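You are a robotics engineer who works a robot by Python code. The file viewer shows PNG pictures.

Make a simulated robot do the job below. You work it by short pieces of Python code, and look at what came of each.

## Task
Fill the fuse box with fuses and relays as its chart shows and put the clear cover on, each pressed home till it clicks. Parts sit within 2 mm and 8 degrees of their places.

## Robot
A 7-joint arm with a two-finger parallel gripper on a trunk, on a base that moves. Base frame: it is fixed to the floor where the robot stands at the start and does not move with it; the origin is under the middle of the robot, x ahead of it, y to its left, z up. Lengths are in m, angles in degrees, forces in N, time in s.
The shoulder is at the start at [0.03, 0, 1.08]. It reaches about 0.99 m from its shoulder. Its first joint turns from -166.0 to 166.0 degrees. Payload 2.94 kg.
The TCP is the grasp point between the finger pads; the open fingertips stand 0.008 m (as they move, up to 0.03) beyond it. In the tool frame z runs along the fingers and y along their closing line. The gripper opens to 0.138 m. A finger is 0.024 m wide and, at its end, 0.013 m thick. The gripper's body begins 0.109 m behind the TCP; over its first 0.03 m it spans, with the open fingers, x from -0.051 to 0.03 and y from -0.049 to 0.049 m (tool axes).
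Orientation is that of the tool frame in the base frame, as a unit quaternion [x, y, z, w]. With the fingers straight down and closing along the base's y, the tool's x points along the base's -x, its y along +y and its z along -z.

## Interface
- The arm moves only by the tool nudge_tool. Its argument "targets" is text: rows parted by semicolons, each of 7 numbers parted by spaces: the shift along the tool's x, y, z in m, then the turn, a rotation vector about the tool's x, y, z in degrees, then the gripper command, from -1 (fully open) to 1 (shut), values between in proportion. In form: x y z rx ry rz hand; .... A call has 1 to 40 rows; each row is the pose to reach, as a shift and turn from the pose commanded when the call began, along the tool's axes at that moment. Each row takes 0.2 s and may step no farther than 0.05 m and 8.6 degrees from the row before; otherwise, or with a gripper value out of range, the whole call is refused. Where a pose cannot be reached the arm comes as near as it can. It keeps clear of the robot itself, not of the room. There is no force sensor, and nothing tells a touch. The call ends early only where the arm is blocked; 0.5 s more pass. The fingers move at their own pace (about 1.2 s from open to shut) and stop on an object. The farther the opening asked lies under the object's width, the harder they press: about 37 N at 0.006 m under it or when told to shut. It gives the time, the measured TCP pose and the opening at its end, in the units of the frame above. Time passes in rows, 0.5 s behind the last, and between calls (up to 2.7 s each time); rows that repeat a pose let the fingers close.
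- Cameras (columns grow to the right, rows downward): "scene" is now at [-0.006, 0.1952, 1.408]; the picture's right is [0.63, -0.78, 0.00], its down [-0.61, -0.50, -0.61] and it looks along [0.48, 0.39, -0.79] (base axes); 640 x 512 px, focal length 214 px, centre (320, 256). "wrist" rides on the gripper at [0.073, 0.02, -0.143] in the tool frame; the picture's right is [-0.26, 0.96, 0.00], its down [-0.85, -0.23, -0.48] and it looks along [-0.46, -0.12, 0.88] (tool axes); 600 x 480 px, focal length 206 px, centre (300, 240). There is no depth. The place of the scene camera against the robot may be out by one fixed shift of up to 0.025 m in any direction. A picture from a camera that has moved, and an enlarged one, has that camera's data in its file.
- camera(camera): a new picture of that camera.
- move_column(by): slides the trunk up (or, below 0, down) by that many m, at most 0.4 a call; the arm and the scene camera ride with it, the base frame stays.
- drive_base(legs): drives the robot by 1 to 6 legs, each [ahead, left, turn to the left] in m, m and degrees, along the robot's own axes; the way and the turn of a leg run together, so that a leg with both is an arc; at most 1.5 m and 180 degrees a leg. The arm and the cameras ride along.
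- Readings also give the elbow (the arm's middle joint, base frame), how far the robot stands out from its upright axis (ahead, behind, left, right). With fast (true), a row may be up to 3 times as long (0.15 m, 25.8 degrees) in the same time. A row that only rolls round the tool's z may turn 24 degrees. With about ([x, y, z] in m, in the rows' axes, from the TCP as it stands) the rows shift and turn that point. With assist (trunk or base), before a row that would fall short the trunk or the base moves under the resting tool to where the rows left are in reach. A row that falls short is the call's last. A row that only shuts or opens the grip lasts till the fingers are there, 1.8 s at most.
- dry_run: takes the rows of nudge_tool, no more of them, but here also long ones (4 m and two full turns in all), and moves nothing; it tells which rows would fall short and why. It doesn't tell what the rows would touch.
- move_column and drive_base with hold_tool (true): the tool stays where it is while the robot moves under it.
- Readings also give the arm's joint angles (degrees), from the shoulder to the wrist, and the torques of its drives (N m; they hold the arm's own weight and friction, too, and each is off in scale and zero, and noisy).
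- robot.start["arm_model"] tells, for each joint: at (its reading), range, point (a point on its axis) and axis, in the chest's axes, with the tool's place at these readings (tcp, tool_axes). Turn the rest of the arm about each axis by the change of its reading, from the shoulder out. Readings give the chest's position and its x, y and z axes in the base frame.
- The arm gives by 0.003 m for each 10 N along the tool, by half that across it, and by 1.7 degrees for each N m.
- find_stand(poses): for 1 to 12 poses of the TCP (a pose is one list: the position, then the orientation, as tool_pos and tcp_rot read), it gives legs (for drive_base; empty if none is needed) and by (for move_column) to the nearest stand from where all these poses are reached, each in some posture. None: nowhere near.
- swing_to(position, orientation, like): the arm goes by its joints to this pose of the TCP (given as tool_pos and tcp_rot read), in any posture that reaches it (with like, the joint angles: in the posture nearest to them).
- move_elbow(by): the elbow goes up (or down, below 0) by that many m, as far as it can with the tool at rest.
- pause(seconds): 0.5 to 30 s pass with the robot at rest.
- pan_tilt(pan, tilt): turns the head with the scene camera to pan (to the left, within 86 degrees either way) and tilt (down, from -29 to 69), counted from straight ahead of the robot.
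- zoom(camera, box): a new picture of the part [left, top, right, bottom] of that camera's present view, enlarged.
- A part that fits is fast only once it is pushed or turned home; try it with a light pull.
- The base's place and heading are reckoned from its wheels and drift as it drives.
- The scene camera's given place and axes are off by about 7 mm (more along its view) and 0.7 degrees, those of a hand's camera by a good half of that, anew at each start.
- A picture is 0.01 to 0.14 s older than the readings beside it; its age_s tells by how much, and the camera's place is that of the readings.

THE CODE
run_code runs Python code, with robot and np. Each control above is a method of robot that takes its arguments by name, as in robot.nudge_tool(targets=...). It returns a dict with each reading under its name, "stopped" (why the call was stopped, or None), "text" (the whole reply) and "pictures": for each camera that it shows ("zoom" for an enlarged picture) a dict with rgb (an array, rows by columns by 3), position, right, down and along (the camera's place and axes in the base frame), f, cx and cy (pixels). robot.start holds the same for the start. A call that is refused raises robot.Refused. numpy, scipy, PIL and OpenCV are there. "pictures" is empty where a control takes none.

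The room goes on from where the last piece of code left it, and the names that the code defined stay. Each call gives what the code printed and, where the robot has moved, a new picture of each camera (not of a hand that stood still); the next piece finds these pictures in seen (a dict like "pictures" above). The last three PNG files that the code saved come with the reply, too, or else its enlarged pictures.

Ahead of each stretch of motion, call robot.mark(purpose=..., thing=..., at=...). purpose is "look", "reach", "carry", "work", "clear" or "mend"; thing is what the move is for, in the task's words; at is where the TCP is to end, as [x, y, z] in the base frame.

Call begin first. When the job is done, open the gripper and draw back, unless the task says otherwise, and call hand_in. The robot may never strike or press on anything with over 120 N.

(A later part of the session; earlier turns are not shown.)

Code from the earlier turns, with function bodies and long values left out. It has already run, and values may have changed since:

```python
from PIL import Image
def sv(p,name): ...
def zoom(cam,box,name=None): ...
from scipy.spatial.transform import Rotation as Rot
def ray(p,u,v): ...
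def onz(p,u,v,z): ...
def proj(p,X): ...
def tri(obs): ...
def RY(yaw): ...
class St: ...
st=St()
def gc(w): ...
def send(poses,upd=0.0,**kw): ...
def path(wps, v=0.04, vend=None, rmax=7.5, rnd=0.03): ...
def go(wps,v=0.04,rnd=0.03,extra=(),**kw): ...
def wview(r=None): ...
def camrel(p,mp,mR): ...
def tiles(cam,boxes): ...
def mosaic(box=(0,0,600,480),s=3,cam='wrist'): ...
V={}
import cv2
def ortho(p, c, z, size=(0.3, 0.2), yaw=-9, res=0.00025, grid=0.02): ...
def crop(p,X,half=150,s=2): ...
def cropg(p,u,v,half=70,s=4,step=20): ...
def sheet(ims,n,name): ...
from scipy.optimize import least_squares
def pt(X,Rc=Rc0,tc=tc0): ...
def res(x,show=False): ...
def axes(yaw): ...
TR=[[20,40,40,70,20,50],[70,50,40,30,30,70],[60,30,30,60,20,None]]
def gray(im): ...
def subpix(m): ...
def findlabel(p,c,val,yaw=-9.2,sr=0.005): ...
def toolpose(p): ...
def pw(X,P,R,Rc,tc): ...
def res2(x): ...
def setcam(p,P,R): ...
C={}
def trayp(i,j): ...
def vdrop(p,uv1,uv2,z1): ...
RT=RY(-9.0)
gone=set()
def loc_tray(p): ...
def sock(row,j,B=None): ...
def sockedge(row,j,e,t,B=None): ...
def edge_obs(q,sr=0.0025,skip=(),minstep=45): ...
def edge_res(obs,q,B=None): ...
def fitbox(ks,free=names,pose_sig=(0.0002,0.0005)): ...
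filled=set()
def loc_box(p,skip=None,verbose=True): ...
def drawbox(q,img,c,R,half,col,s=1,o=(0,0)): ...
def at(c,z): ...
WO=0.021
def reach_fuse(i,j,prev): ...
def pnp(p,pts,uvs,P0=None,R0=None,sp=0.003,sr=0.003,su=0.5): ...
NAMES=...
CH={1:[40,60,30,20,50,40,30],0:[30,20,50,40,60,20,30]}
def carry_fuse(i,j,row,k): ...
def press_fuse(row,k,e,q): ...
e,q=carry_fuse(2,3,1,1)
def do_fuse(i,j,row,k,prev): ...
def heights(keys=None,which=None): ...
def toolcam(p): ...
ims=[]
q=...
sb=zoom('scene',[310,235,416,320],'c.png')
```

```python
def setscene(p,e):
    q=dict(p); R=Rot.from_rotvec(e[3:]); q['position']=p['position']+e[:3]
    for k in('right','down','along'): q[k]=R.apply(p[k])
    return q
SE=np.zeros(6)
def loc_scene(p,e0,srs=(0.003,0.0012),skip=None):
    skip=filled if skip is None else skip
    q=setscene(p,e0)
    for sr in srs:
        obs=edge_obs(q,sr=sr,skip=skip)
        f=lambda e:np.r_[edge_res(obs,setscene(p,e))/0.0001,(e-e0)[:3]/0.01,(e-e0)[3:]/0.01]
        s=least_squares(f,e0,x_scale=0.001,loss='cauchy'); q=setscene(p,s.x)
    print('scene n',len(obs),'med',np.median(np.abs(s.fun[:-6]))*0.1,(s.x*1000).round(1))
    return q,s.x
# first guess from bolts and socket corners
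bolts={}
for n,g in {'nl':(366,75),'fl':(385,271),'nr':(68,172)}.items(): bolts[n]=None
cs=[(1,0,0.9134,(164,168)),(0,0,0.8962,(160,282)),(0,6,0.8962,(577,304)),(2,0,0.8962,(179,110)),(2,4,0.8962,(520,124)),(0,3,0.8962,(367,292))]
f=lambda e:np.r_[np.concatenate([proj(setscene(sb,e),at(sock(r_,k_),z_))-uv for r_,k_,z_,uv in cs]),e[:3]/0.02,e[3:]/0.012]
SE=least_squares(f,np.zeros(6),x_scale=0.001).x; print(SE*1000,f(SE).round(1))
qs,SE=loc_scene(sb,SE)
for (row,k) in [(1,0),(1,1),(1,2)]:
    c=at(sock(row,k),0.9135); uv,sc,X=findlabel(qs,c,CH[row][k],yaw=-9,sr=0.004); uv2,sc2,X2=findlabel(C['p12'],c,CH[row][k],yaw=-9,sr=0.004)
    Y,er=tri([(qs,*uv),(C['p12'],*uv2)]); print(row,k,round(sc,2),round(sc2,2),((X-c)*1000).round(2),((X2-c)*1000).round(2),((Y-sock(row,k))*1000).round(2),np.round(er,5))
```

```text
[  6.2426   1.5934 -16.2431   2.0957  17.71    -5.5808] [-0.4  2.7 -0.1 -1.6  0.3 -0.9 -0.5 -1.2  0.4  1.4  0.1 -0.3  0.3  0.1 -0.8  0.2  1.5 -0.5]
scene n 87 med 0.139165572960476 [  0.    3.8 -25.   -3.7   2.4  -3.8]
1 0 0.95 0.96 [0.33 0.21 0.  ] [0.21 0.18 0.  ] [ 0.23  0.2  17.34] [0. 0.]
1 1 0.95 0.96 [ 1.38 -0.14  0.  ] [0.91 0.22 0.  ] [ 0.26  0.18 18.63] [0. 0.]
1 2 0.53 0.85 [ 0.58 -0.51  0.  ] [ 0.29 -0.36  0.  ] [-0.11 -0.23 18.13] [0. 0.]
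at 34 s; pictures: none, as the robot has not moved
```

```python
robot.mark(purpose="work", thing="30 A fuse into LOCKS slot", at=at(st.p,0.929).tolist())
c=st.p.copy()
r=send([(at(c,z),RT,0.0) for z in (0.925,0.918,0.9155)])
p=mosaic((0,40,600,400),s=4); q=loc_box(p); V['q12']=p; C['q12']=q; print(r['joint torques'],st.tq0)
zb=zoom('wrist',[250,160,350,240],'b.png')
```

```text
t 34.4 pos [ 0.4065 -0.0203  0.9297] err mm [-0.4978  0.4364 14.2   ] rot err [-0.23  0.02 -0.18] w 0.0092 stop None
box loc n 83 med 0.083 P [ 0.4063 -0.0207  0.9296] P-cmd [-0.74 -0.   14.07] P-read [ 0.71 -0.25  0.17] rot-cmd [-0.09 -0.15 -0.15]
[-0.09, 1.09, -0.4, -0.4, -0.01, -1.95, 0.01] [0.03, -11.46, -0.52, -6.61, 0.05, -0.01, -0.06]
at 34 s; pictures: scene, wrist, b.png
```

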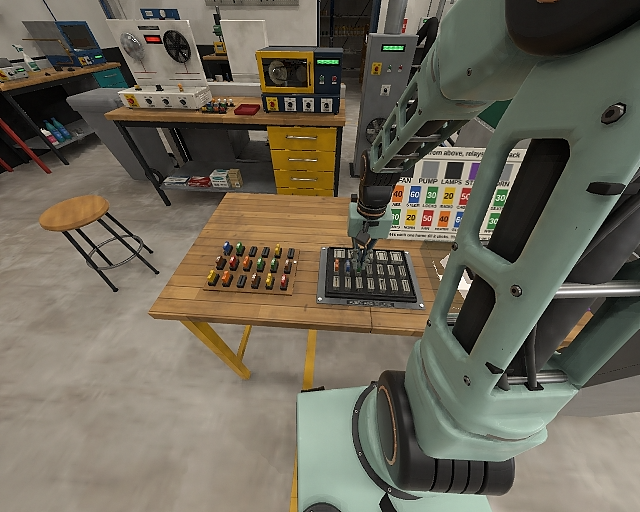

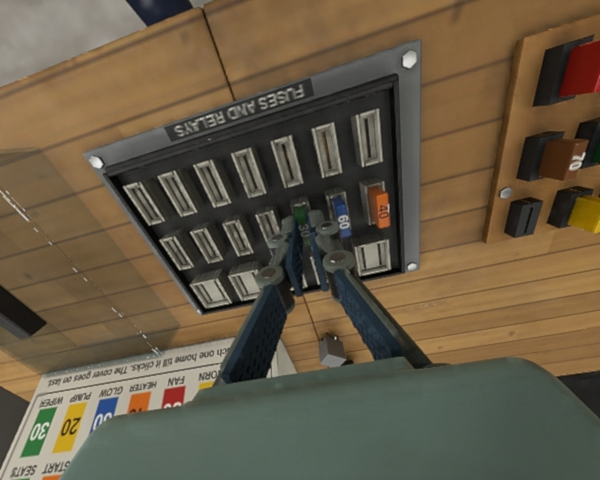

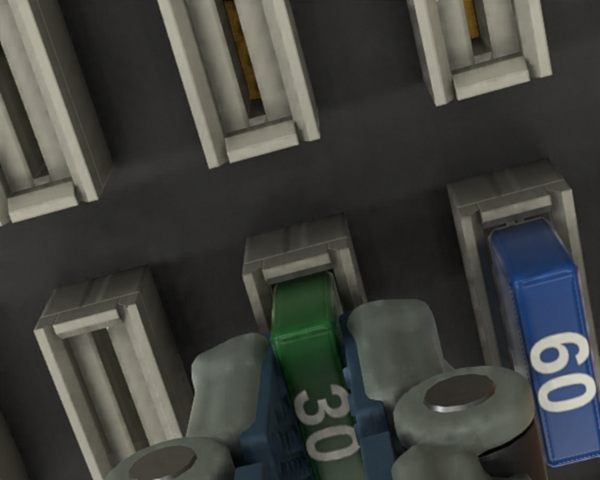

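```python
r=send([(at(c,z),RT,0.0) for z in (0.926,0.9327)])
p=mosaic((0,40,600,400),s=4); q=loc_box(p); V['p12b']=p; C['p12b']=q; print(r['joint torques'],st.tq0)
zb=zoom('wrist',[250,160,350,240],'b.png')
sb=zoom('scene',[310,235,416,320],'c.png')
qs,SE=loc_scene(sb,SE)
def hcheck(qs,qw,which):
    for (row,k) in which:
        c=at(sock(row,k),0.9135); uv,sc,X=findlabel(qs,c,CH[row][k],yaw=-9,sr=0.004); uv2,sc2,X2=findlabel(qw,c,CH[row][k],yaw=-9,sr=0.004)
        Y,er=tri([(qs,*uv),(qw,*uv2)]); print(row,k,round(sc,2),round(sc2,2),((X-c)*1000).round(2),((X2-c)*1000).round(2),((Y-sock(row,k))*1000).round(2),np.round(er[0]*1000,2))
hcheck(qs,q,sorted(filled))
```

```text
t 35.2 pos [ 0.4066 -0.0203  0.9301] err mm [-0.3978  0.4364 -2.6   ] rot err [-0.11  0.01 -0.18] w 0.0087 stop None
box loc n 84 med 0.085 P [ 0.4063 -0.0207  0.93  ] P-cmd [-0.7   0.   -2.71] P-read [ 0.63 -0.32  0.19] rot-cmd [-0.06 -0.05 -0.16]
[-0.05, -12.96, -0.26, -7.26, 0.02, 0.06, 0.0] [0.03, -11.46, -0.52, -6.61, 0.05, -0.01, -0.06]
scene n 90 med 0.10056391993326555 [ -0.3   3.7 -25.9  -3.9   1.3  -3.8]
1 0 0.94 0.97 [0.21 0.27 0.  ] [0.26 0.16 0.  ] [ 0.39  0.23 17.09] 0.03
1 1 0.95 0.96 [ 1.27 -0.06  0.  ] [0.93 0.15 0.  ] [ 0.51  0.16 18.24] 0.05
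1 2 0.57 0.84 [ 0.08 -0.11  0.  ] [ 0.12 -0.25  0.  ] [ 0.21 -0.21 17.16] 0.08
at 35 s; pictures: scene, wrist, b.png, c.png
```

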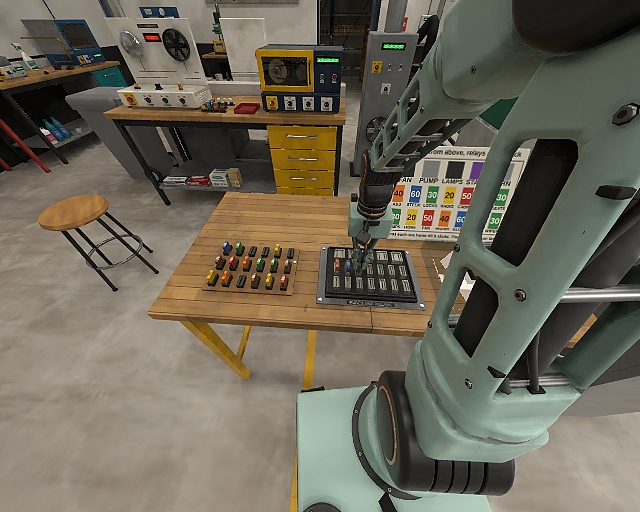

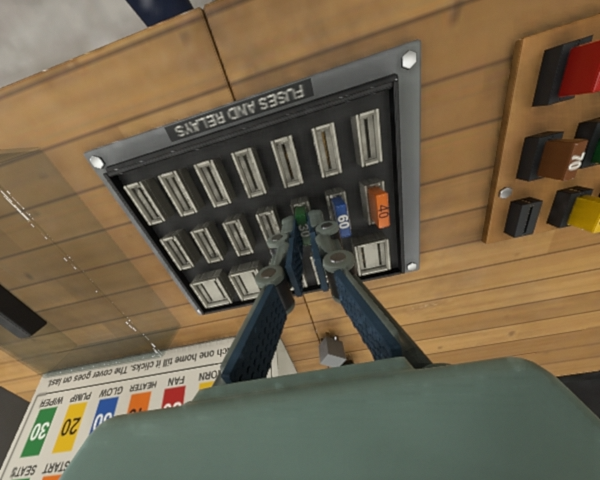

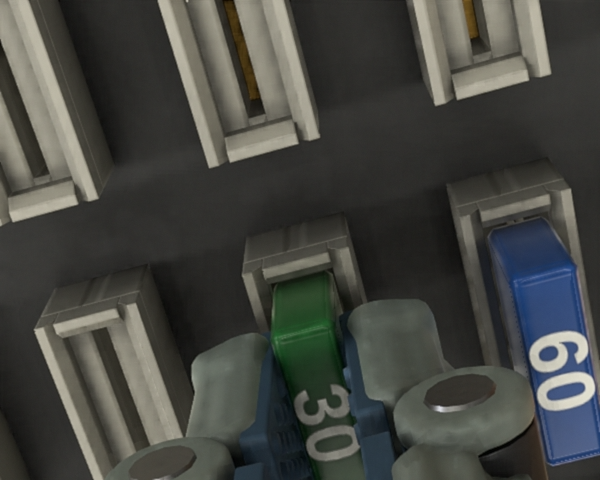

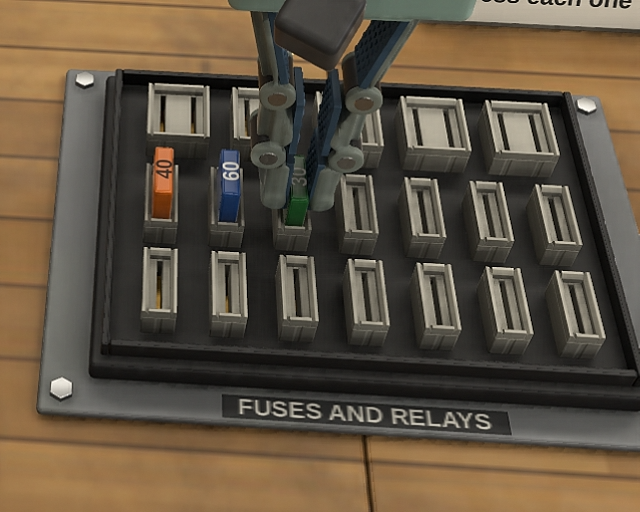

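```python
p0=st.p.copy(); OFFB=C['p12b']['P']-st.p; OFFB[2]=-0.0004
robot.mark(purpose="clear", thing="30 A fuse", at=at(p0,0.948).tolist())
send([(p0,RT,WO)])
tgt=at(sock(1,1),0.9312)-OFFB
robot.mark(purpose="mend", thing="60 A fuse", at=tgt.tolist())
r=go([(at(p0,0.952),RT,WO,0.015),(at(tgt,0.952),RT,WO,0.02),(tgt,RT,WO,0.012)],rnd=0.005)
def meas(name=None,skip=None):
    p=mosaic((0,40,600,400),s=4); q=loc_box(p,skip=skip)
    if name: V[name]=p; C[name]=q
    print('   tq',st.last['joint torques'])
    return q
q=meas('v11'); print((q['P']-sock(1,1))*1000)
sb=zoom('scene',[310,235,416,320],'c.png'); qs,SE=loc_scene(sb,SE); hcheck(qs,q,sorted(filled))
zb=zoom('wrist',[250,160,350,240],'b.png')
```

```text
t 36.0 pos [ 0.4056 -0.0196  0.9338] err mm [-1.3978  1.1364  1.1   ] rot err [-0.11  0.01 -0.18] w 0.021 stop None
t 37.4 pos [0.4093 0.0119 0.9313] err mm [-1.7031  0.7788 -0.3   ] rot err [-0.11  0.01 -0.18] w 0.021 stop None
box loc n 89 med 0.086 P [0.4106 0.0121 0.9304] P-cmd [-0.41  1.   -1.18] P-read [ 0.47 -0.31 -0.24] rot-cmd [-0.13 -0.02 -0.15]
   tq [0.3, -12.02, -0.21, -6.33, 0.07, -0.06, -0.04]
[ 0.2902  0.9945 34.2182]
scene n 86 med 0.14563828954259048 [ -0.1   3.8 -24.9  -3.6   2.4  -3.7]
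1 0 0.74 0.27 [0.34 0.34 0.  ] [-3.89  1.03  0.  ] [-7.57  1.34 26.19] 0.74
1 1 0.9 0.95 [ 1.39 -0.09  0.  ] [0.87 0.   0.  ] [ 0.21  0.24 18.71] 0.01
1 2 0.8 0.26 [ 0.2  -0.15  0.  ] [ 1.71 -4.32  0.  ] [ 0.38 -1.79 18.46] 1.96
at 37 s; pictures: scene, wrist, c.png, b.png
```

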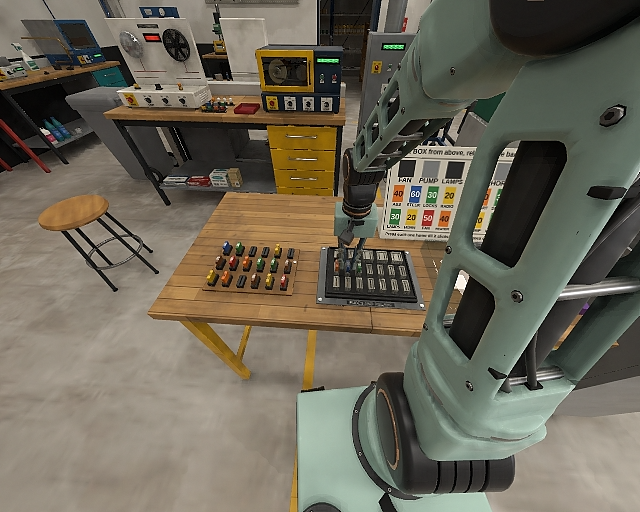

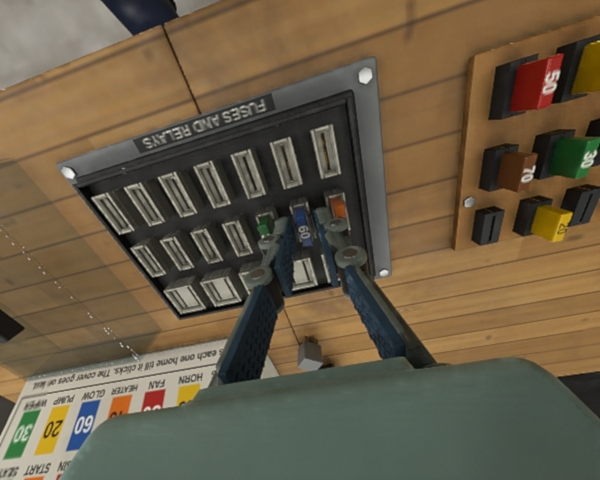

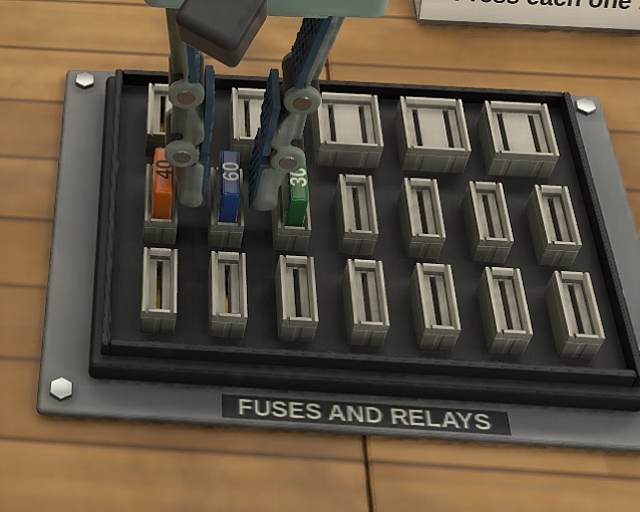

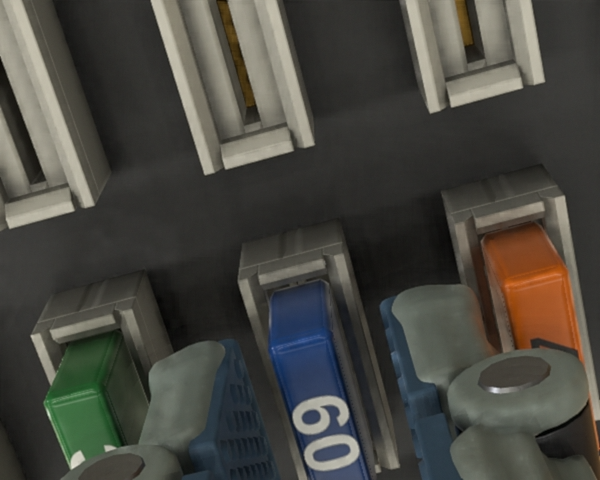

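```python
c=st.p+[0,-0.0005,0]; z0=st.p[2]
send([(st.p.copy(),RT,0.0)]); q=meas()
for d in (0.005,0.0085,0.012,0.016):
    send([(at(c,z0-d),RT,0.0)]); q=meas()
zb=zoom('wrist',[250,160,350,240],'b.png')
```

```text
t 38.2 pos [0.4092 0.0118 0.9314] err mm [-1.8031  0.6788 -0.2   ] rot err [-0.11  0.01 -0.18] w 0.0091 stop None
box loc n 88 med 0.088 P [0.4105 0.0119 0.9306] P-cmd [-0.46  0.82 -1.04] P-read [ 0.5  -0.41 -0.16] rot-cmd [-0.08 -0.05 -0.15]
   tq [-0.35, -11.65, -0.11, -6.57, 0.02, -0.07, -0.01]
t 38.7 pos [0.4093 0.0124 0.9297] err mm [-1.7031  1.7788  3.1   ] rot err [-0.01 -0.11 -0.06] w 0.0091 stop None
box loc n 89 med 0.082 P [0.4105 0.0117 0.9298] P-cmd [-0.46  1.09  3.21] P-read [ 0.81 -0.87  0.29] rot-cmd [ 0.04 -0.15 -0.1 ]
   tq [0.12, -8.74, -0.81, -4.73, -0.37, -0.29, -0.02]
t 39.2 pos [0.4093 0.0123 0.9292] err mm [-1.7031  1.6788  6.1   ] rot err [-0.02 -0.23 -0.06] w 0.0091 stop None
box loc n 90 med 0.082 P [0.4105 0.0116 0.9293] P-cmd [-0.51  0.99  6.15] P-read [ 0.99 -0.66  0.02] rot-cmd [ 0.05 -0.23 -0.08]
   tq [0.34, -6.06, -1.09, -3.79, -0.36, -0.71, -0.05]
t 39.6 pos [0.4101 0.0114 0.9296] err mm [-0.9031  0.7788 10.    ] rot err [ 0.09 -0.35 -0.06] w 0.0091 stop None
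box loc n 90 med 0.081 P [0.4104 0.0115 0.9291] P-cmd [-0.59  0.91  9.5 ] P-read [ 0.39 -0.21  0.01] rot-cmd [ 0.05 -0.34 -0.07]
   tq [0.18, -1.94, -1.27, -1.34, -0.48, -1.16, 0.05]
t 40.0 pos [0.4101 0.0115 0.9295] err mm [-0.9031  0.8788 13.9   ] rot err [-0.03 -0.34 -0.18] w 0.0091 stop None
box loc n 89 med 0.082 P [0.4104 0.0116 0.929 ] P-cmd [-0.62  0.95 13.4 ] P-read [ 1.08 -0.05 -0.64] rot-cmd [-0.07 -0.4  -0.12]
   tq [-0.62, 1.86, -0.78, 0.15, -0.12, -1.58, 0.06]
at 40 s; pictures: scene, wrist, b.png
```

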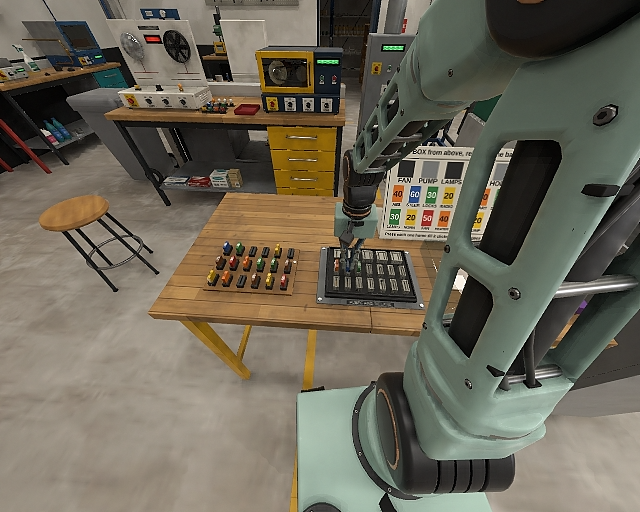

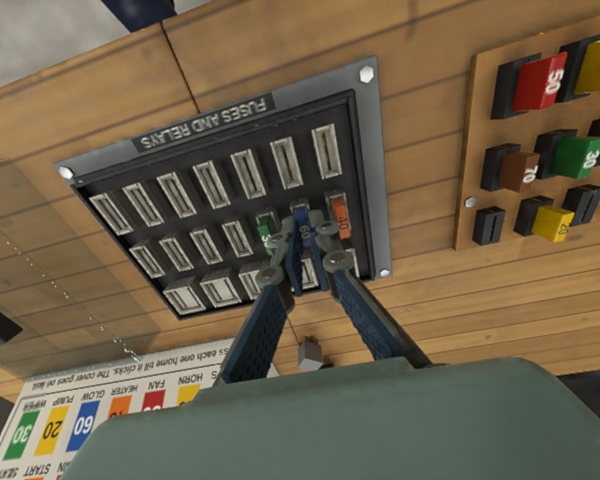

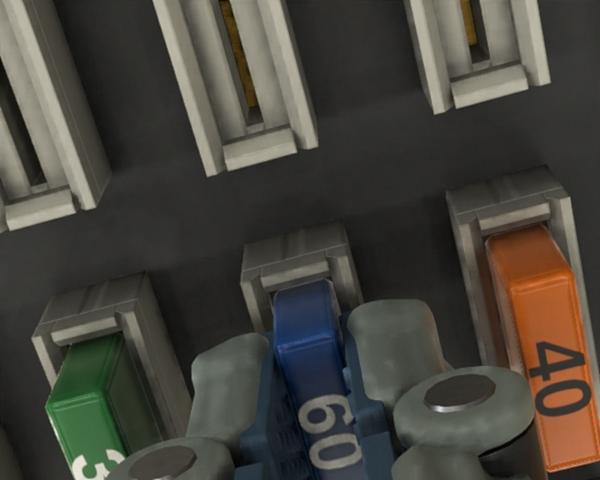

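```python
robot.mark(purpose="mend", thing="60 A fuse", at=at(c,0.947).tolist())
for z in (0.9325,0.934,0.9358,0.938,0.941):
    send([(at(c,z),RT,0.0)] if z>0.933 else [(at(c,0.926),RT,0.0),(at(c,z),RT,0.0)]); q=meas()
zb=zoom('wrist',[250,160,350,240],'b.png')
```

```text
t 40.7 pos [0.4103 0.0113 0.93  ] err mm [-0.7031  0.6788 -2.5   ] rot err [ 0.    0.   -0.06] w 0.0091 stop None
box loc n 90 med 0.088 P [0.4106 0.0114 0.9294] P-cmd [-0.38  0.82 -3.1 ] P-read [ 0.56 -0.21  0.13] rot-cmd [ 0.06 -0.04 -0.08]
   tq [0.94, -13.14, -1.3, -8.14, -0.39, 0.14, 0.0]
t 41.1 pos [0.4109 0.0109 0.9321] err mm [-0.1031  0.2788 -1.9   ] rot err [ 0.    0.   -0.06] w 0.0091 stop None
box loc n 90 med 0.088 P [0.4105 0.0114 0.9304] P-cmd [-0.51  0.8  -3.63] P-read [ 0.38  0.25 -0.83] rot-cmd [ 0.11 -0.03 -0.09]
   tq [0.54, -14.82, -1.15, -8.31, -0.52, 0.54, -0.05]
t 41.7 pos [0.4092 0.0107 0.9333] err mm [-1.8031  0.0788 -2.5   ] rot err [ 0.12  0.11 -0.06] w 0.0091 stop None
box loc n 90 med 0.081 P [0.4104 0.0114 0.9318] P-cmd [-0.61  0.8  -3.97] P-read [ 0.84  0.03 -0.6 ] rot-cmd [ 0.13 -0.   -0.09]
   tq [0.58, -14.8, -1.14, -8.59, -0.51, 0.46, -0.01]
t 42.3 pos [0.4109 0.0113 0.9369] err mm [-0.1031  0.6788 -1.1   ] rot err [ 0.12  0.11 -0.06] w 0.0091 stop None
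box loc n 89 med 0.086 P [0.4111 0.0113 0.9366] P-cmd [ 0.1   0.7  -1.41] P-read [ 0.63 -0.46 -0.24] rot-cmd [ 0.11  0.04 -0.1 ]
   tq [0.75, -12.35, -1.51, -7.33, -0.53, -0.07, -0.03]
t 42.9 pos [0.4106 0.0119 0.94  ] err mm [-0.4031  1.2788 -1.    ] rot err [-0.01 -0.11 -0.18] w 0.0091 stop None
box loc n 90 med 0.088 P [0.4114 0.0112 0.9393] P-cmd [ 0.36  0.6  -1.69] P-read [ 1.3  -0.47 -0.62] rot-cmd [ 0.12 -0.15 -0.11]
   tq [0.88, -11.46, -1.47, -6.09, -0.46, 0.25, -0.04]
at 43 s; pictures: scene, wrist, b.png
```

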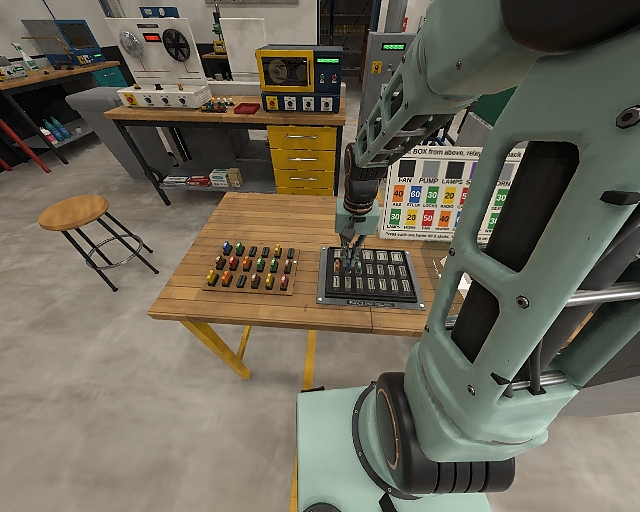

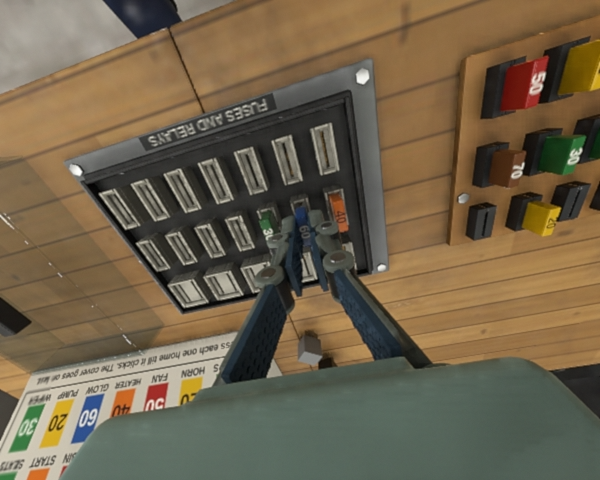

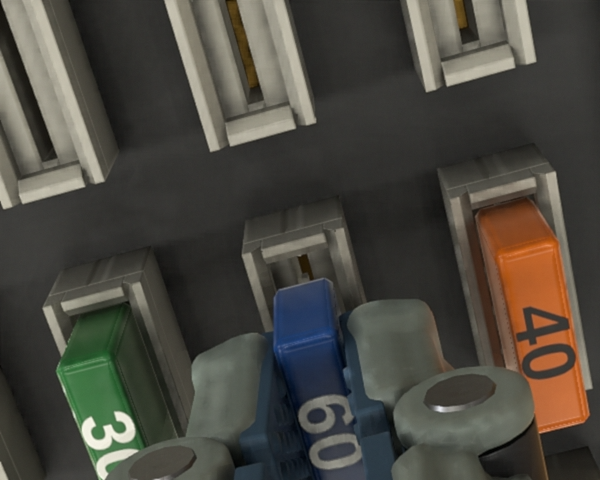

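```python
c=st.p+[-0.0006,0,0]
send([(at(c,z),RT,0.0) for z in (0.947,0.941,0.9345)]); q=meas()
for z in (0.931,0.928,0.925,0.918):
    send([(at(c,z),RT,0.0)]); q=meas()
send([(at(c,0.926),RT,0.0),(at(c,0.9315),RT,0.0)]); q=meas('p11b')
sb=zoom('scene',[310,235,416,320],'c.png'); qs,SE=loc_scene(sb,SE); hcheck(qs,q,sorted(filled))
zb=zoom('wrist',[250,160,350,240],'b.png')
```

```text
t 43.9 pos [0.4111 0.0107 0.9353] err mm [0.6969 0.0788 0.8   ] rot err [ 0.    0.   -0.06] w 0.0088 stop None
box loc n 91 med 0.081 P [0.411  0.0114 0.9354] P-cmd [0.64 0.75 0.9 ] P-read [ 0.14  0.22 -0.31] rot-cmd [-0.04 -0.09 -0.1 ]
   tq [0.72, -9.97, -0.71, -5.75, -0.34, -0.06, -0.03]
t 44.3 pos [0.4108 0.0113 0.935 ] err mm [0.3969 0.6788 4.    ] rot err [ 0.09 -0.35 -0.18] w 0.0088 stop None
box loc n 91 med 0.086 P [0.4108 0.0113 0.9339] P-cmd [0.42 0.65 2.91] P-read [ 0.15 -0.76 -0.3 ] rot-cmd [ 0.06 -0.35 -0.09]
   tq [0.59, -8.1, -1.18, -4.01, -0.4, 0.31, -0.01]
t 44.9 pos [0.4101 0.0118 0.931 ] err mm [-0.3031  1.1788  3.    ] rot err [ 0.09 -0.35 -0.18] w 0.0088 stop None
box loc n 89 med 0.083 P [0.4108 0.0112 0.9315] P-cmd [0.42 0.61 3.51] P-read [ 0.86 -0.5   0.24] rot-cmd [ 0.08 -0.36 -0.09]
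   tq [0.19, -8.09, -1.16, -3.48, -0.56, -0.06, 0.02]
t 45.2 pos [0.4108 0.0107 0.9292] err mm [0.3969 0.0788 4.2   ] rot err [ 0.09 -0.35 -0.18] w 0.0088 stop None
box loc n 90 med 0.077 P [0.4103 0.0113 0.9292] P-cmd [-0.08  0.7   4.23] P-read [0.07 0.56 0.49] rot-cmd [ 0.07 -0.36 -0.09]
   tq [0.26, -6.54, -1.29, -3.65, -0.47, -0.11, -0.04]
t 45.7 pos [0.4108 0.0107 0.929 ] err mm [ 0.3969  0.0788 11.    ] rot err [ 0.09 -0.35 -0.18] w 0.0092 stop None
box loc n 90 med 0.09 P [0.4103 0.0113 0.929 ] P-cmd [-0.06  0.7  11.01] P-read [0.11 0.56 0.45] rot-cmd [ 0.06 -0.39 -0.1 ]
   tq [0.34, -2.22, -1.41, -0.79, -0.47, -0.89, 0.02]
t 46.3 pos [0.411  0.0107 0.9293] err mm [ 0.5969  0.0788 -2.2   ] rot err [ 0.    0.   -0.06] w 0.0087 stop None
box loc n 90 med 0.088 P [0.4106 0.0113 0.9293] P-cmd [ 0.16  0.68 -2.18] P-read [ 0.34 -0.05 -0.89] rot-cmd [ 0.08 -0.07 -0.09]
   tq [0.92, -13.9, -1.41, -6.98, -0.47, 0.27, -0.03]
scene n 89 med 0.11905680942137041 [ -0.2   3.5 -25.   -3.4   2.2  -3.6]
1 0 0.9 0.9 [0.31 0.15 0.  ] [0.23 0.25 0.  ] [ 0.1   0.23 17.54] 0.01
1 1 0.65 0.82 [0.55 0.07 0.  ] [0.46 0.16 0.  ] [ 0.35  0.18 17.54] 0.02
1 2 0.96 0.61 [ 0.21 -0.25  0.  ] [ 0.2 -0.1  0. ] [ 0.26 -0.2  17.19] 0.05
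at 46 s; pictures: scene, wrist, c.png, b.png
```

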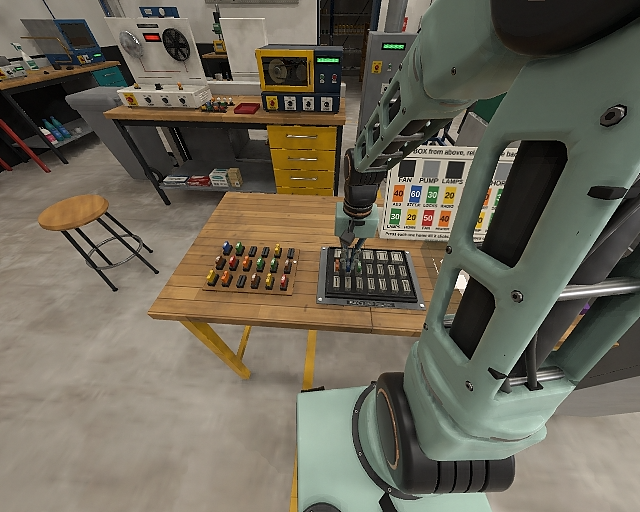

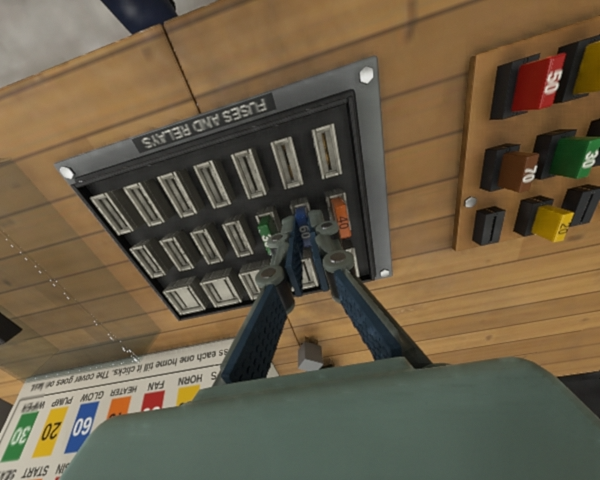

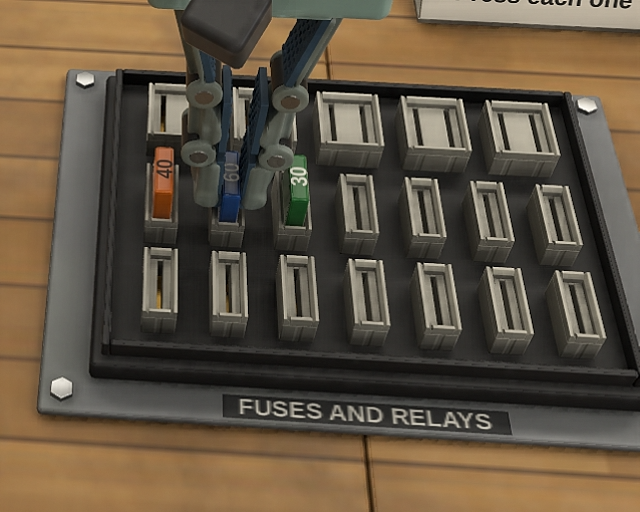

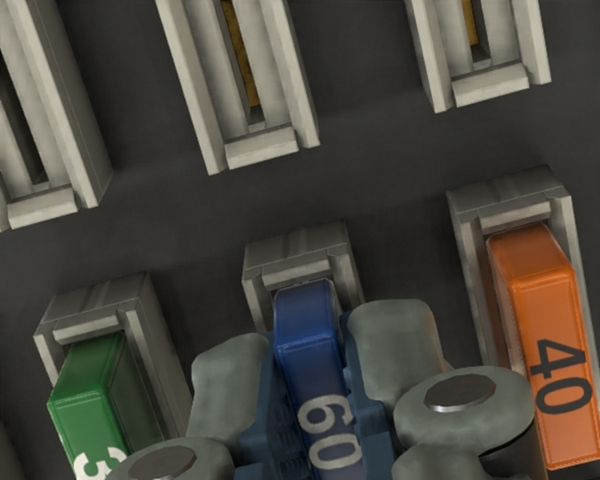

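```python
def press_fuse(row,k,e,q):
    dz=st.ft[2]-0.0159; zo=q['P'][2]-st.p[2]; c=st.p+e
    robot.mark(purpose="work", thing="%d A fuse into %s slot"%(CH[row][k],NAMES[row][k]), at=at(c,0.9295+dz).tolist())
    r=send([(at(c,z+dz-zo),RT,0.0) for z in (0.947,0.939,0.931,0.924,0.9195)])
    q=meas('q%d%d'%(row,k),skip=filled|{(row,k)}); zs=q['P'][2]; over=(zs-0.9293-dz)*1000
    print('seat z',round(zs,4),'over nominal',round(over,2))
    assert r['stopped'] is None and abs(over)<1.3
    r=send([(at(c,z),RT,0.0) for z in (0.926+dz-zo,zs+0.0017-zo)])
    q=meas('p%d%d'%(row,k),skip=filled|{(row,k)}); rise=(q['P'][2]-zs)*1000
    print('rise in pull mm',round(rise,2),'pull torque',round(r['joint torques'][1]-st.tq0[1],2))
    filled.add((row,k))
    assert rise<0.55
def check_all(name=None):
    global SE
    sb=zoom('scene',[310,235,416,320],'c.png'); qs,SE=loc_scene(sb,SE); C['scene_%d'%len(st.log)]=qs
    for (row,k) in sorted(filled):
        if row==2: continue
        c=at(sock(row,k),0.9135); uv,sc,X=findlabel(qs,c,CH[row][k],yaw=-9,sr=0.004); print(row,k,CH[row][k],round(sc,2),((X-c)[:2]*1000).round(2))
do_fuse(2,4,1,3,"60 A fuse")
do_fuse(1,1,1,4,"20 A fuse")
check_all(); heights(keys=[n for n in C if n[0] in 'hpq' and n[1:] in('13','14')])
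zb=zoom('wrist',[250,150,450,310],'b.png')
```

```text
--- fuse 20 to RADIO
t 46.9 pos [0.4102 0.0104 0.9323] err mm [-0.2031 -0.2212  0.8   ] rot err [-0.01 -0.11 -0.06] w 0.0207 stop None
t 49.5 pos [0.5082 0.2224 0.9159] err mm [-0.2581  0.5674 -1.6   ] rot err [-0.11  0.01 -0.06] w 0.0207 stop None
tray loc n 10 rms 0.28 P [0.5087 0.2225 0.9157] P-cmd [ 0.26  0.69 -1.77] P-read [ 0.5   0.01 -0.25] rot-cmd [-0.01  0.01 -0.14]
label score 0.92 fuse top in tool mm [ 0.17 -0.65 14.15]
t 52.9 pos [ 0.4002 -0.0497  0.9521] err mm [-0.2416  2.4379 -0.1458] rot err [-0.11  0.01 -0.18] w 0.009 stop None
box loc n 75 med 0.091 P [ 0.3997 -0.0505  0.9516] P-cmd [-0.76  1.59 -0.69] P-read [-0.13 -0.   -0.35] rot-cmd [ 0.    0.02 -0.16]
to correct mm [ 0.77 -1.59  0.  ]
t 54.1 pos [ 0.4008 -0.0517  0.928 ] err mm [-0.4119  2.0268  9.5681] rot err [ 0.32 -0.26 -0.18] w 0.009 stop None
box loc n 76 med 0.084 P [ 0.4012 -0.0522  0.9274] P-cmd [-0.05  1.53  8.97] P-read [0.45 0.04 0.15] rot-cmd [ 0.17 -0.23 -0.05]
   tq [0.59, -2.09, -1.45, -1.51, -0.55, -1.01, 0.03]
seat z 0.9274 over nominal -0.14
t 54.7 pos [ 0.401  -0.0519  0.9282] err mm [-0.2119  1.8268 -1.5873] rot err [ 0.46 -0.04  0.05] w 0.0089 stop None
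box loc n 76 med 0.083 P [ 0.4014 -0.0524  0.9275] P-cmd [ 0.14  1.37 -2.26] P-read [ 0.53 -0.74 -0.96] rot-cmd [ 0.32 -0.04  0.  ]
   tq [1.41, -12.9, -1.88, -7.02, -0.76, -0.02, -0.05]
rise in pull mm 0.12 pull torque -1.37
--- fuse 50 to CABIN
t 55.3 pos [ 0.4008 -0.0541  0.9299] err mm [-0.4119 -0.3732  0.1127] rot err [ 0.01  0.11 -0.18] w 0.0211 stop None
t 58.8 pos [0.4701 0.3558 0.9179] err mm [ 1.285  -0.1302  0.4   ] rot err [ 0.01  0.11 -0.06] w 0.0211 stop None
tray loc n 11 rms 0.37 P [0.4708 0.356  0.9179] P-cmd [2.   0.03 0.4 ] P-read [ 0.08  0.05 -0.11] rot-cmd [-0.14  0.06 -0.  ]
label score 0.93 fuse top in tool mm [ 2.   -0.32 16.33]
t 62.9 pos [ 0.3983 -0.0844  0.9548] err mm [ 1.0594 -0.3575  0.3735] rot err [ 0.01  0.11 -0.06] w 0.0087 stop None
box loc n 71 med 0.088 P [ 0.3984 -0.0849  0.954 ] P-cmd [ 1.21 -0.87 -0.46] P-read [ 0.67 -1.07 -0.9 ] rot-cmd [-0.23  0.   -0.03]
to correct mm [-1.21  1.02  0.  ]
t 64.2 pos [ 0.3957 -0.0834  0.9299] err mm [-0.3354 -0.382   9.5113] rot err [-0.36 -0.2  -0.06] w 0.0087 stop None
box loc n 71 med 0.082 P [ 0.3969 -0.0836  0.9293] P-cmd [ 0.86 -0.62  8.92] P-read [ 1.04 -0.1  -0.14] rot-cmd [-0.36 -0.21 -0.03]
   tq [-0.81, -3.95, 0.13, -1.07, 0.43, -0.19, -0.09]
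seat z 0.9293 over nominal -0.42
t 64.7 pos [ 0.3958 -0.0834  0.9302] err mm [-0.2354 -0.382  -1.2734] rot err [-0.36 -0.2  -0.06] w 0.0087 stop None
box loc n 70 med 0.099 P [ 0.397  -0.0836  0.9296] P-cmd [ 0.93 -0.55 -1.92] P-read [ 0.97 -0.01 -0.21] rot-cmd [-0.37 -0.12 -0.04]
   tq [-1.01, -13.22, 0.32, -6.07, 0.38, 0.96, -0.06]
rise in pull mm 0.24 pull torque -1.93
scene n 75 med 0.13085682590845457 [  0.6   4.5 -24.9  -4.8   3.6  -4.5]
1 0 40 0.95 [0.16 0.22]
1 1 60 0.97 [ 0.37 -0.08]
1 2 30 0.97 [ 0.08 -0.14]
1 3 20 0.93 [-0.36  0.04]
1 4 50 0.47 [-0.52  0.43]
ABS 40 n 4 top over rim 16.90 off [0.39 0.3 ] max res 0.03
STEER 60 n 4 top over rim 17.25 off [ 0.42 -0.06] max res 0.02
LOCKS 30 n 4 top over rim 17.16 off [ 0.19 -0.07] max res 0.02
RADIO 20 n 2 top over rim 17.19 off [-0.25  0.05] max res 0.00
at 65 s; pictures: scene, wrist, c.png, b.png
```

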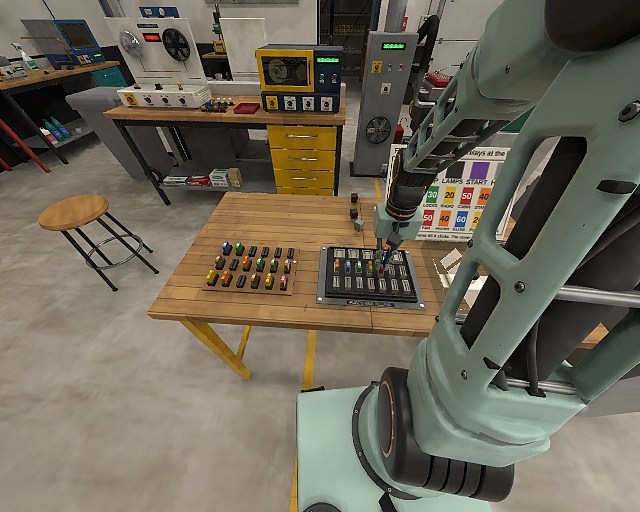

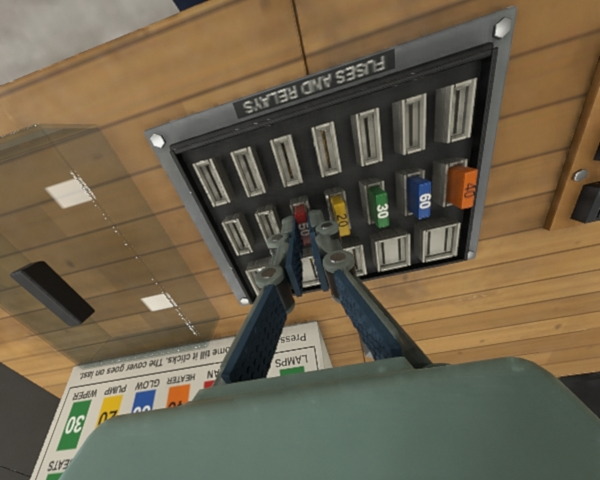

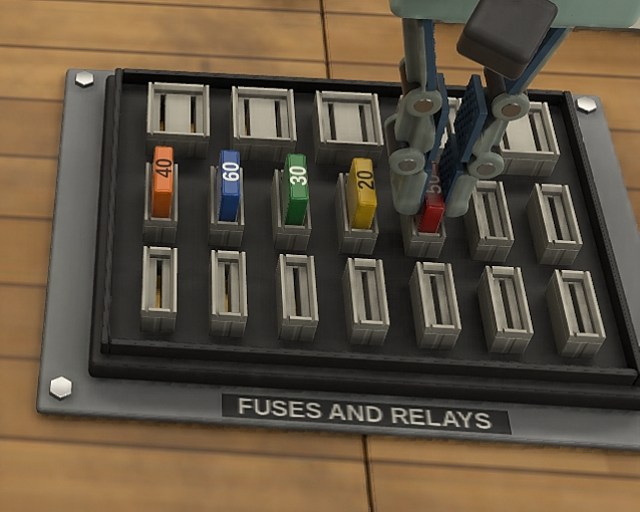

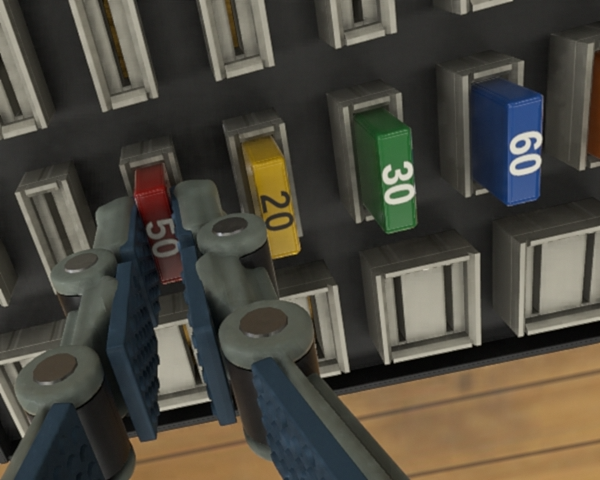

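```python
ZGR=0.918
def do_fuse(i,j,row,k,prev):
    print('--- fuse',TR[i][j],'to',NAMES[row][k])
    q,ft,sc=reach_fuse(i,j,prev)
    assert sc>0.7 and abs(ft[0])<0.003 and abs(ft[1])<0.0022 and 0.0135<ft[2]<0.019
    e,q=carry_fuse(i,j,row,k)
    press_fuse(row,k,e,q)
do_fuse(1,2,1,5,"50 A fuse")
do_fuse(1,4,1,6,"40 A fuse")
Vp16=mosaic(s=4); Cp16=loc_box(Vp16)
do_fuse(2,1,0,0,"30 A fuse")
check_all(); heights(keys=[n for n in C if n[0] in 'hpq' and n[1:] in('15','16','00')])
zb=zoom('wrist',[120,150,370,350],'b.png')
```

```text
--- fuse 40 to START
t 65.3 pos [ 0.3955 -0.0827  0.9322] err mm [-0.5354  0.318   0.7266] rot err [ 0.1  -0.24 -0.06] w 0.0208 stop None
t 68.6 pos [0.4633 0.3154 0.9183] err mm [1.0753 1.0284 0.3   ] rot err [ 0.    0.   -0.06] w 0.0208 stop None
tray loc n 10 rms 0.34 P [0.4634 0.3144 0.9182] P-cmd [1.16 0.02 0.16] P-read [ 0.15 -0.2   0.2 ] rot-cmd [-0.06 -0.02 -0.08]
label score 0.87 fuse top in tool mm [ 1.29 -0.12 16.58]
t 72.7 pos [ 0.3881 -0.1148  0.9542] err mm [-3.4314  0.7499 -0.4784] rot err [ 0.    0.   -0.06] w 0.0092 stop None
box loc n 70 med 0.084 P [ 0.39   -0.115   0.9535] P-cmd [-1.54  0.54 -1.22] P-read [ 1.07 -0.54 -0.39] rot-cmd [-0.19 -0.06 -0.11]
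to correct mm [ 1.5  -0.41  0.  ]
t 73.9 pos [ 0.3917 -0.1142  0.9305] err mm [-1.3292  1.7601  9.1052] rot err [-0.13 -0.22 -0.06] w 0.0092 stop None
box loc n 66 med 0.086 P [ 0.3918 -0.1154  0.9299] P-cmd [-1.23  0.53  8.52] P-read [ 0.42 -0.72 -0.4 ] rot-cmd [-0.2  -0.22 -0.1 ]
   tq [-0.65, -3.13, -0.44, -2.65, 0.06, -1.42, 0.01]
seat z 0.9299 over nominal -0.06
t 74.5 pos [ 0.3918 -0.1143  0.9308] err mm [-1.2292  1.6601 -2.0318] rot err [-0.01 -0.11 -0.06] w 0.0092 stop None
box loc n 70 med 0.092 P [ 0.3919 -0.1157  0.9299] P-cmd [-1.17  0.3  -2.97] P-read [ 0.41 -1.38 -0.82] rot-cmd [-0.02 -0.1  -0.07]
   tq [0.78, -13.36, -1.37, -8.23, -0.27, 0.13, -0.04]
rise in pull mm -0.05 pull torque -1.81
--- fuse 30 to SEATS
t 75.2 pos [ 0.3911 -0.1157  0.9317] err mm [-1.9292  0.2601 -1.1318] rot err [ 0.1  -0.24 -0.06] w 0.0206 stop None
t 78.2 pos [0.4493 0.2296 0.9182] err mm [ 0.2557 -1.6542  0.2   ] rot err [ 0.1  -0.24 -0.06] w 0.0206 stop None
tray loc n 10 rms 0.26 P [0.4491 0.2308 0.9177] P-cmd [ 0.05 -0.43 -0.28] P-read [ 0.26  0.29 -0.31] rot-cmd [ 0.07 -0.12 -0.06]
label score 0.94 fuse top in tool mm [ 0.14  0.37 16.14]
t 82.1 pos [ 0.3858 -0.146   0.9535] err mm [ 0.4141  0.9881 -0.7409] rot err [-0.02 -0.23 -0.06] w 0.0088 stop None
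box loc n 71 med 0.088 P [ 0.3854 -0.1458  0.9529] P-cmd [ 0.03  1.17 -1.3 ] P-read [ 0.27 -0.35 -0.29] rot-cmd [ 0.02 -0.13 -0.08]
to correct mm [-0.12 -1.19  0.  ]
t 83.3 pos [ 0.3848 -0.1476  0.93  ] err mm [-0.4659  0.5743  8.9584] rot err [ 0.2  -0.36 -0.06] w 0.0088 stop None
box loc n 69 med 0.085 P [ 0.3852 -0.1473  0.9292] P-cmd [-0.08  0.91  8.15] P-read [ 0.5  -0.64 -0.85] rot-cmd [ 0.17 -0.26 -0.08]
   tq [0.82, -3.78, -0.96, -2.17, -0.4, -1.01, 0.0]
seat z 0.9292 over nominal -0.35
t 83.9 pos [ 0.385  -0.1476  0.9303] err mm [-0.2659  0.5743 -1.8915] rot err [ 0.22 -0.13 -0.06] w 0.0088 stop None
box loc n 68 med 0.09 P [ 0.3853 -0.1473  0.9294] P-cmd [ 0.07  0.88 -2.79] P-read [ 0.7  -0.33 -1.27] rot-cmd [ 0.2  -0.08 -0.06]
   tq [0.79, -13.74, -1.57, -7.24, -0.36, 0.16, -0.03]
rise in pull mm 0.21 pull torque -2.36
box loc n 67 med 0.087 P [ 0.3853 -0.1473  0.9294] P-cmd [ 0.07  0.88 -2.78] P-read [ 0.7  -0.33 -1.26] rot-cmd [ 0.2  -0.08 -0.06]
--- fuse 30 to LAMPS
t 84.5 pos [ 0.3851 -0.1486  0.9328] err mm [-0.1659 -0.4257  0.6085] rot err [-0.11  0.01 -0.06] w 0.0206 stop None
t 88.3 pos [0.5291 0.3455 0.9174] err mm [ 0.8713 -1.0086 -0.6   ] rot err [-0.23  0.02 -0.06] w 0.0206 stop None
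tray loc n 7 rms 0.41 P [0.5298 0.3465 0.9172] P-cmd [ 1.54  0.03 -0.81] P-read [ 1.33  0.93 -0.01] rot-cmd [-0.2   0.1  -0.07]
label score 0.93 fuse top in tool mm [ 1.55 -0.19 15.61]
t 92.0 pos [0.3639 0.0507 0.9532] err mm [-1.4833  0.0456 -0.5097] rot err [ 0.34 -0.03 -0.06] w 0.0092 stop None
box loc n 56 med 0.067 P [0.3641 0.0505 0.9531] P-cmd [-1.29 -0.11 -0.64] P-read [ 0.42  0.02 -0.25] rot-cmd [ 0.27 -0.05 -0.04]
to correct mm [ 1.26 -0.08  0.  ]
t 93.2 pos [0.366  0.0512 0.929 ] err mm [-0.6427  0.625   9.1475] rot err [ 0.33 -0.14 -0.06] w 0.0092 stop None
box loc n 59 med 0.072 P [0.3655 0.0507 0.9285] P-cmd [-1.14  0.13  8.68] P-read [ 0.04 -0.88 -0.61] rot-cmd [ 0.3  -0.2  -0.04]
   tq [-0.36, -1.85, -0.77, -2.47, -0.12, -1.54, -0.03]
seat z 0.9285 over nominal -0.48
t 93.8 pos [0.3661 0.0513 0.9293] err mm [-0.5427  0.725  -1.5737] rot err [ 0.34 -0.03 -0.06] w 0.0088 stop None
box loc n 59 med 0.075 P [0.3657 0.0507 0.9288] P-cmd [-0.96  0.14 -2.12] P-read [ 0.02 -0.39 -0.22] rot-cmd [ 0.27  0.04 -0.03]
   tq [0.13, -12.2, -0.55, -8.63, -0.01, -0.3, -0.05]
rise in pull mm 0.22 pull torque -2.4
scene n 56 med 0.1021869315704878 [ -0.1   3.9 -24.   -3.6   3.4  -3.5]
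0 0 30 0.52 [0.47 0.32]
1 0 40 0.8 [0.36 0.37]
1 1 60 0.31 [-3.52  3.36]
1 2 30 0.97 [0.3  0.02]
1 3 20 0.97 [-0.16  0.15]
1 4 50 0.96 [-0.33  0.31]
1 5 40 0.92 [0.43 0.01]
1 6 30 0.98 [-0.15 -0.11]
ABS 40 n 4 top over rim 17.23 off [0.23 0.15] max res 0.05
STEER 60 n 4 top over rim 17.29 off [ 0.4  -0.11] max res 0.08
LOCKS 30 n 5 top over rim 17.23 off [ 0.15 -0.11] max res 0.11
RADIO 20 n 6 top over rim 17.04 off [-0.18  0.04] max res 0.13
CABIN 50 n 6 top over rim 17.14 off [-0.4   0.24] max res 0.13
START 40 n 2 top over rim 18.00 off [-0.04 -0.09] max res 0.00
SEATS 30 n 2 top over rim 17.16 off [-0.22 -0.11] max res 0.00
at 94 s; pictures: scene, wrist, c.png, b.png
```

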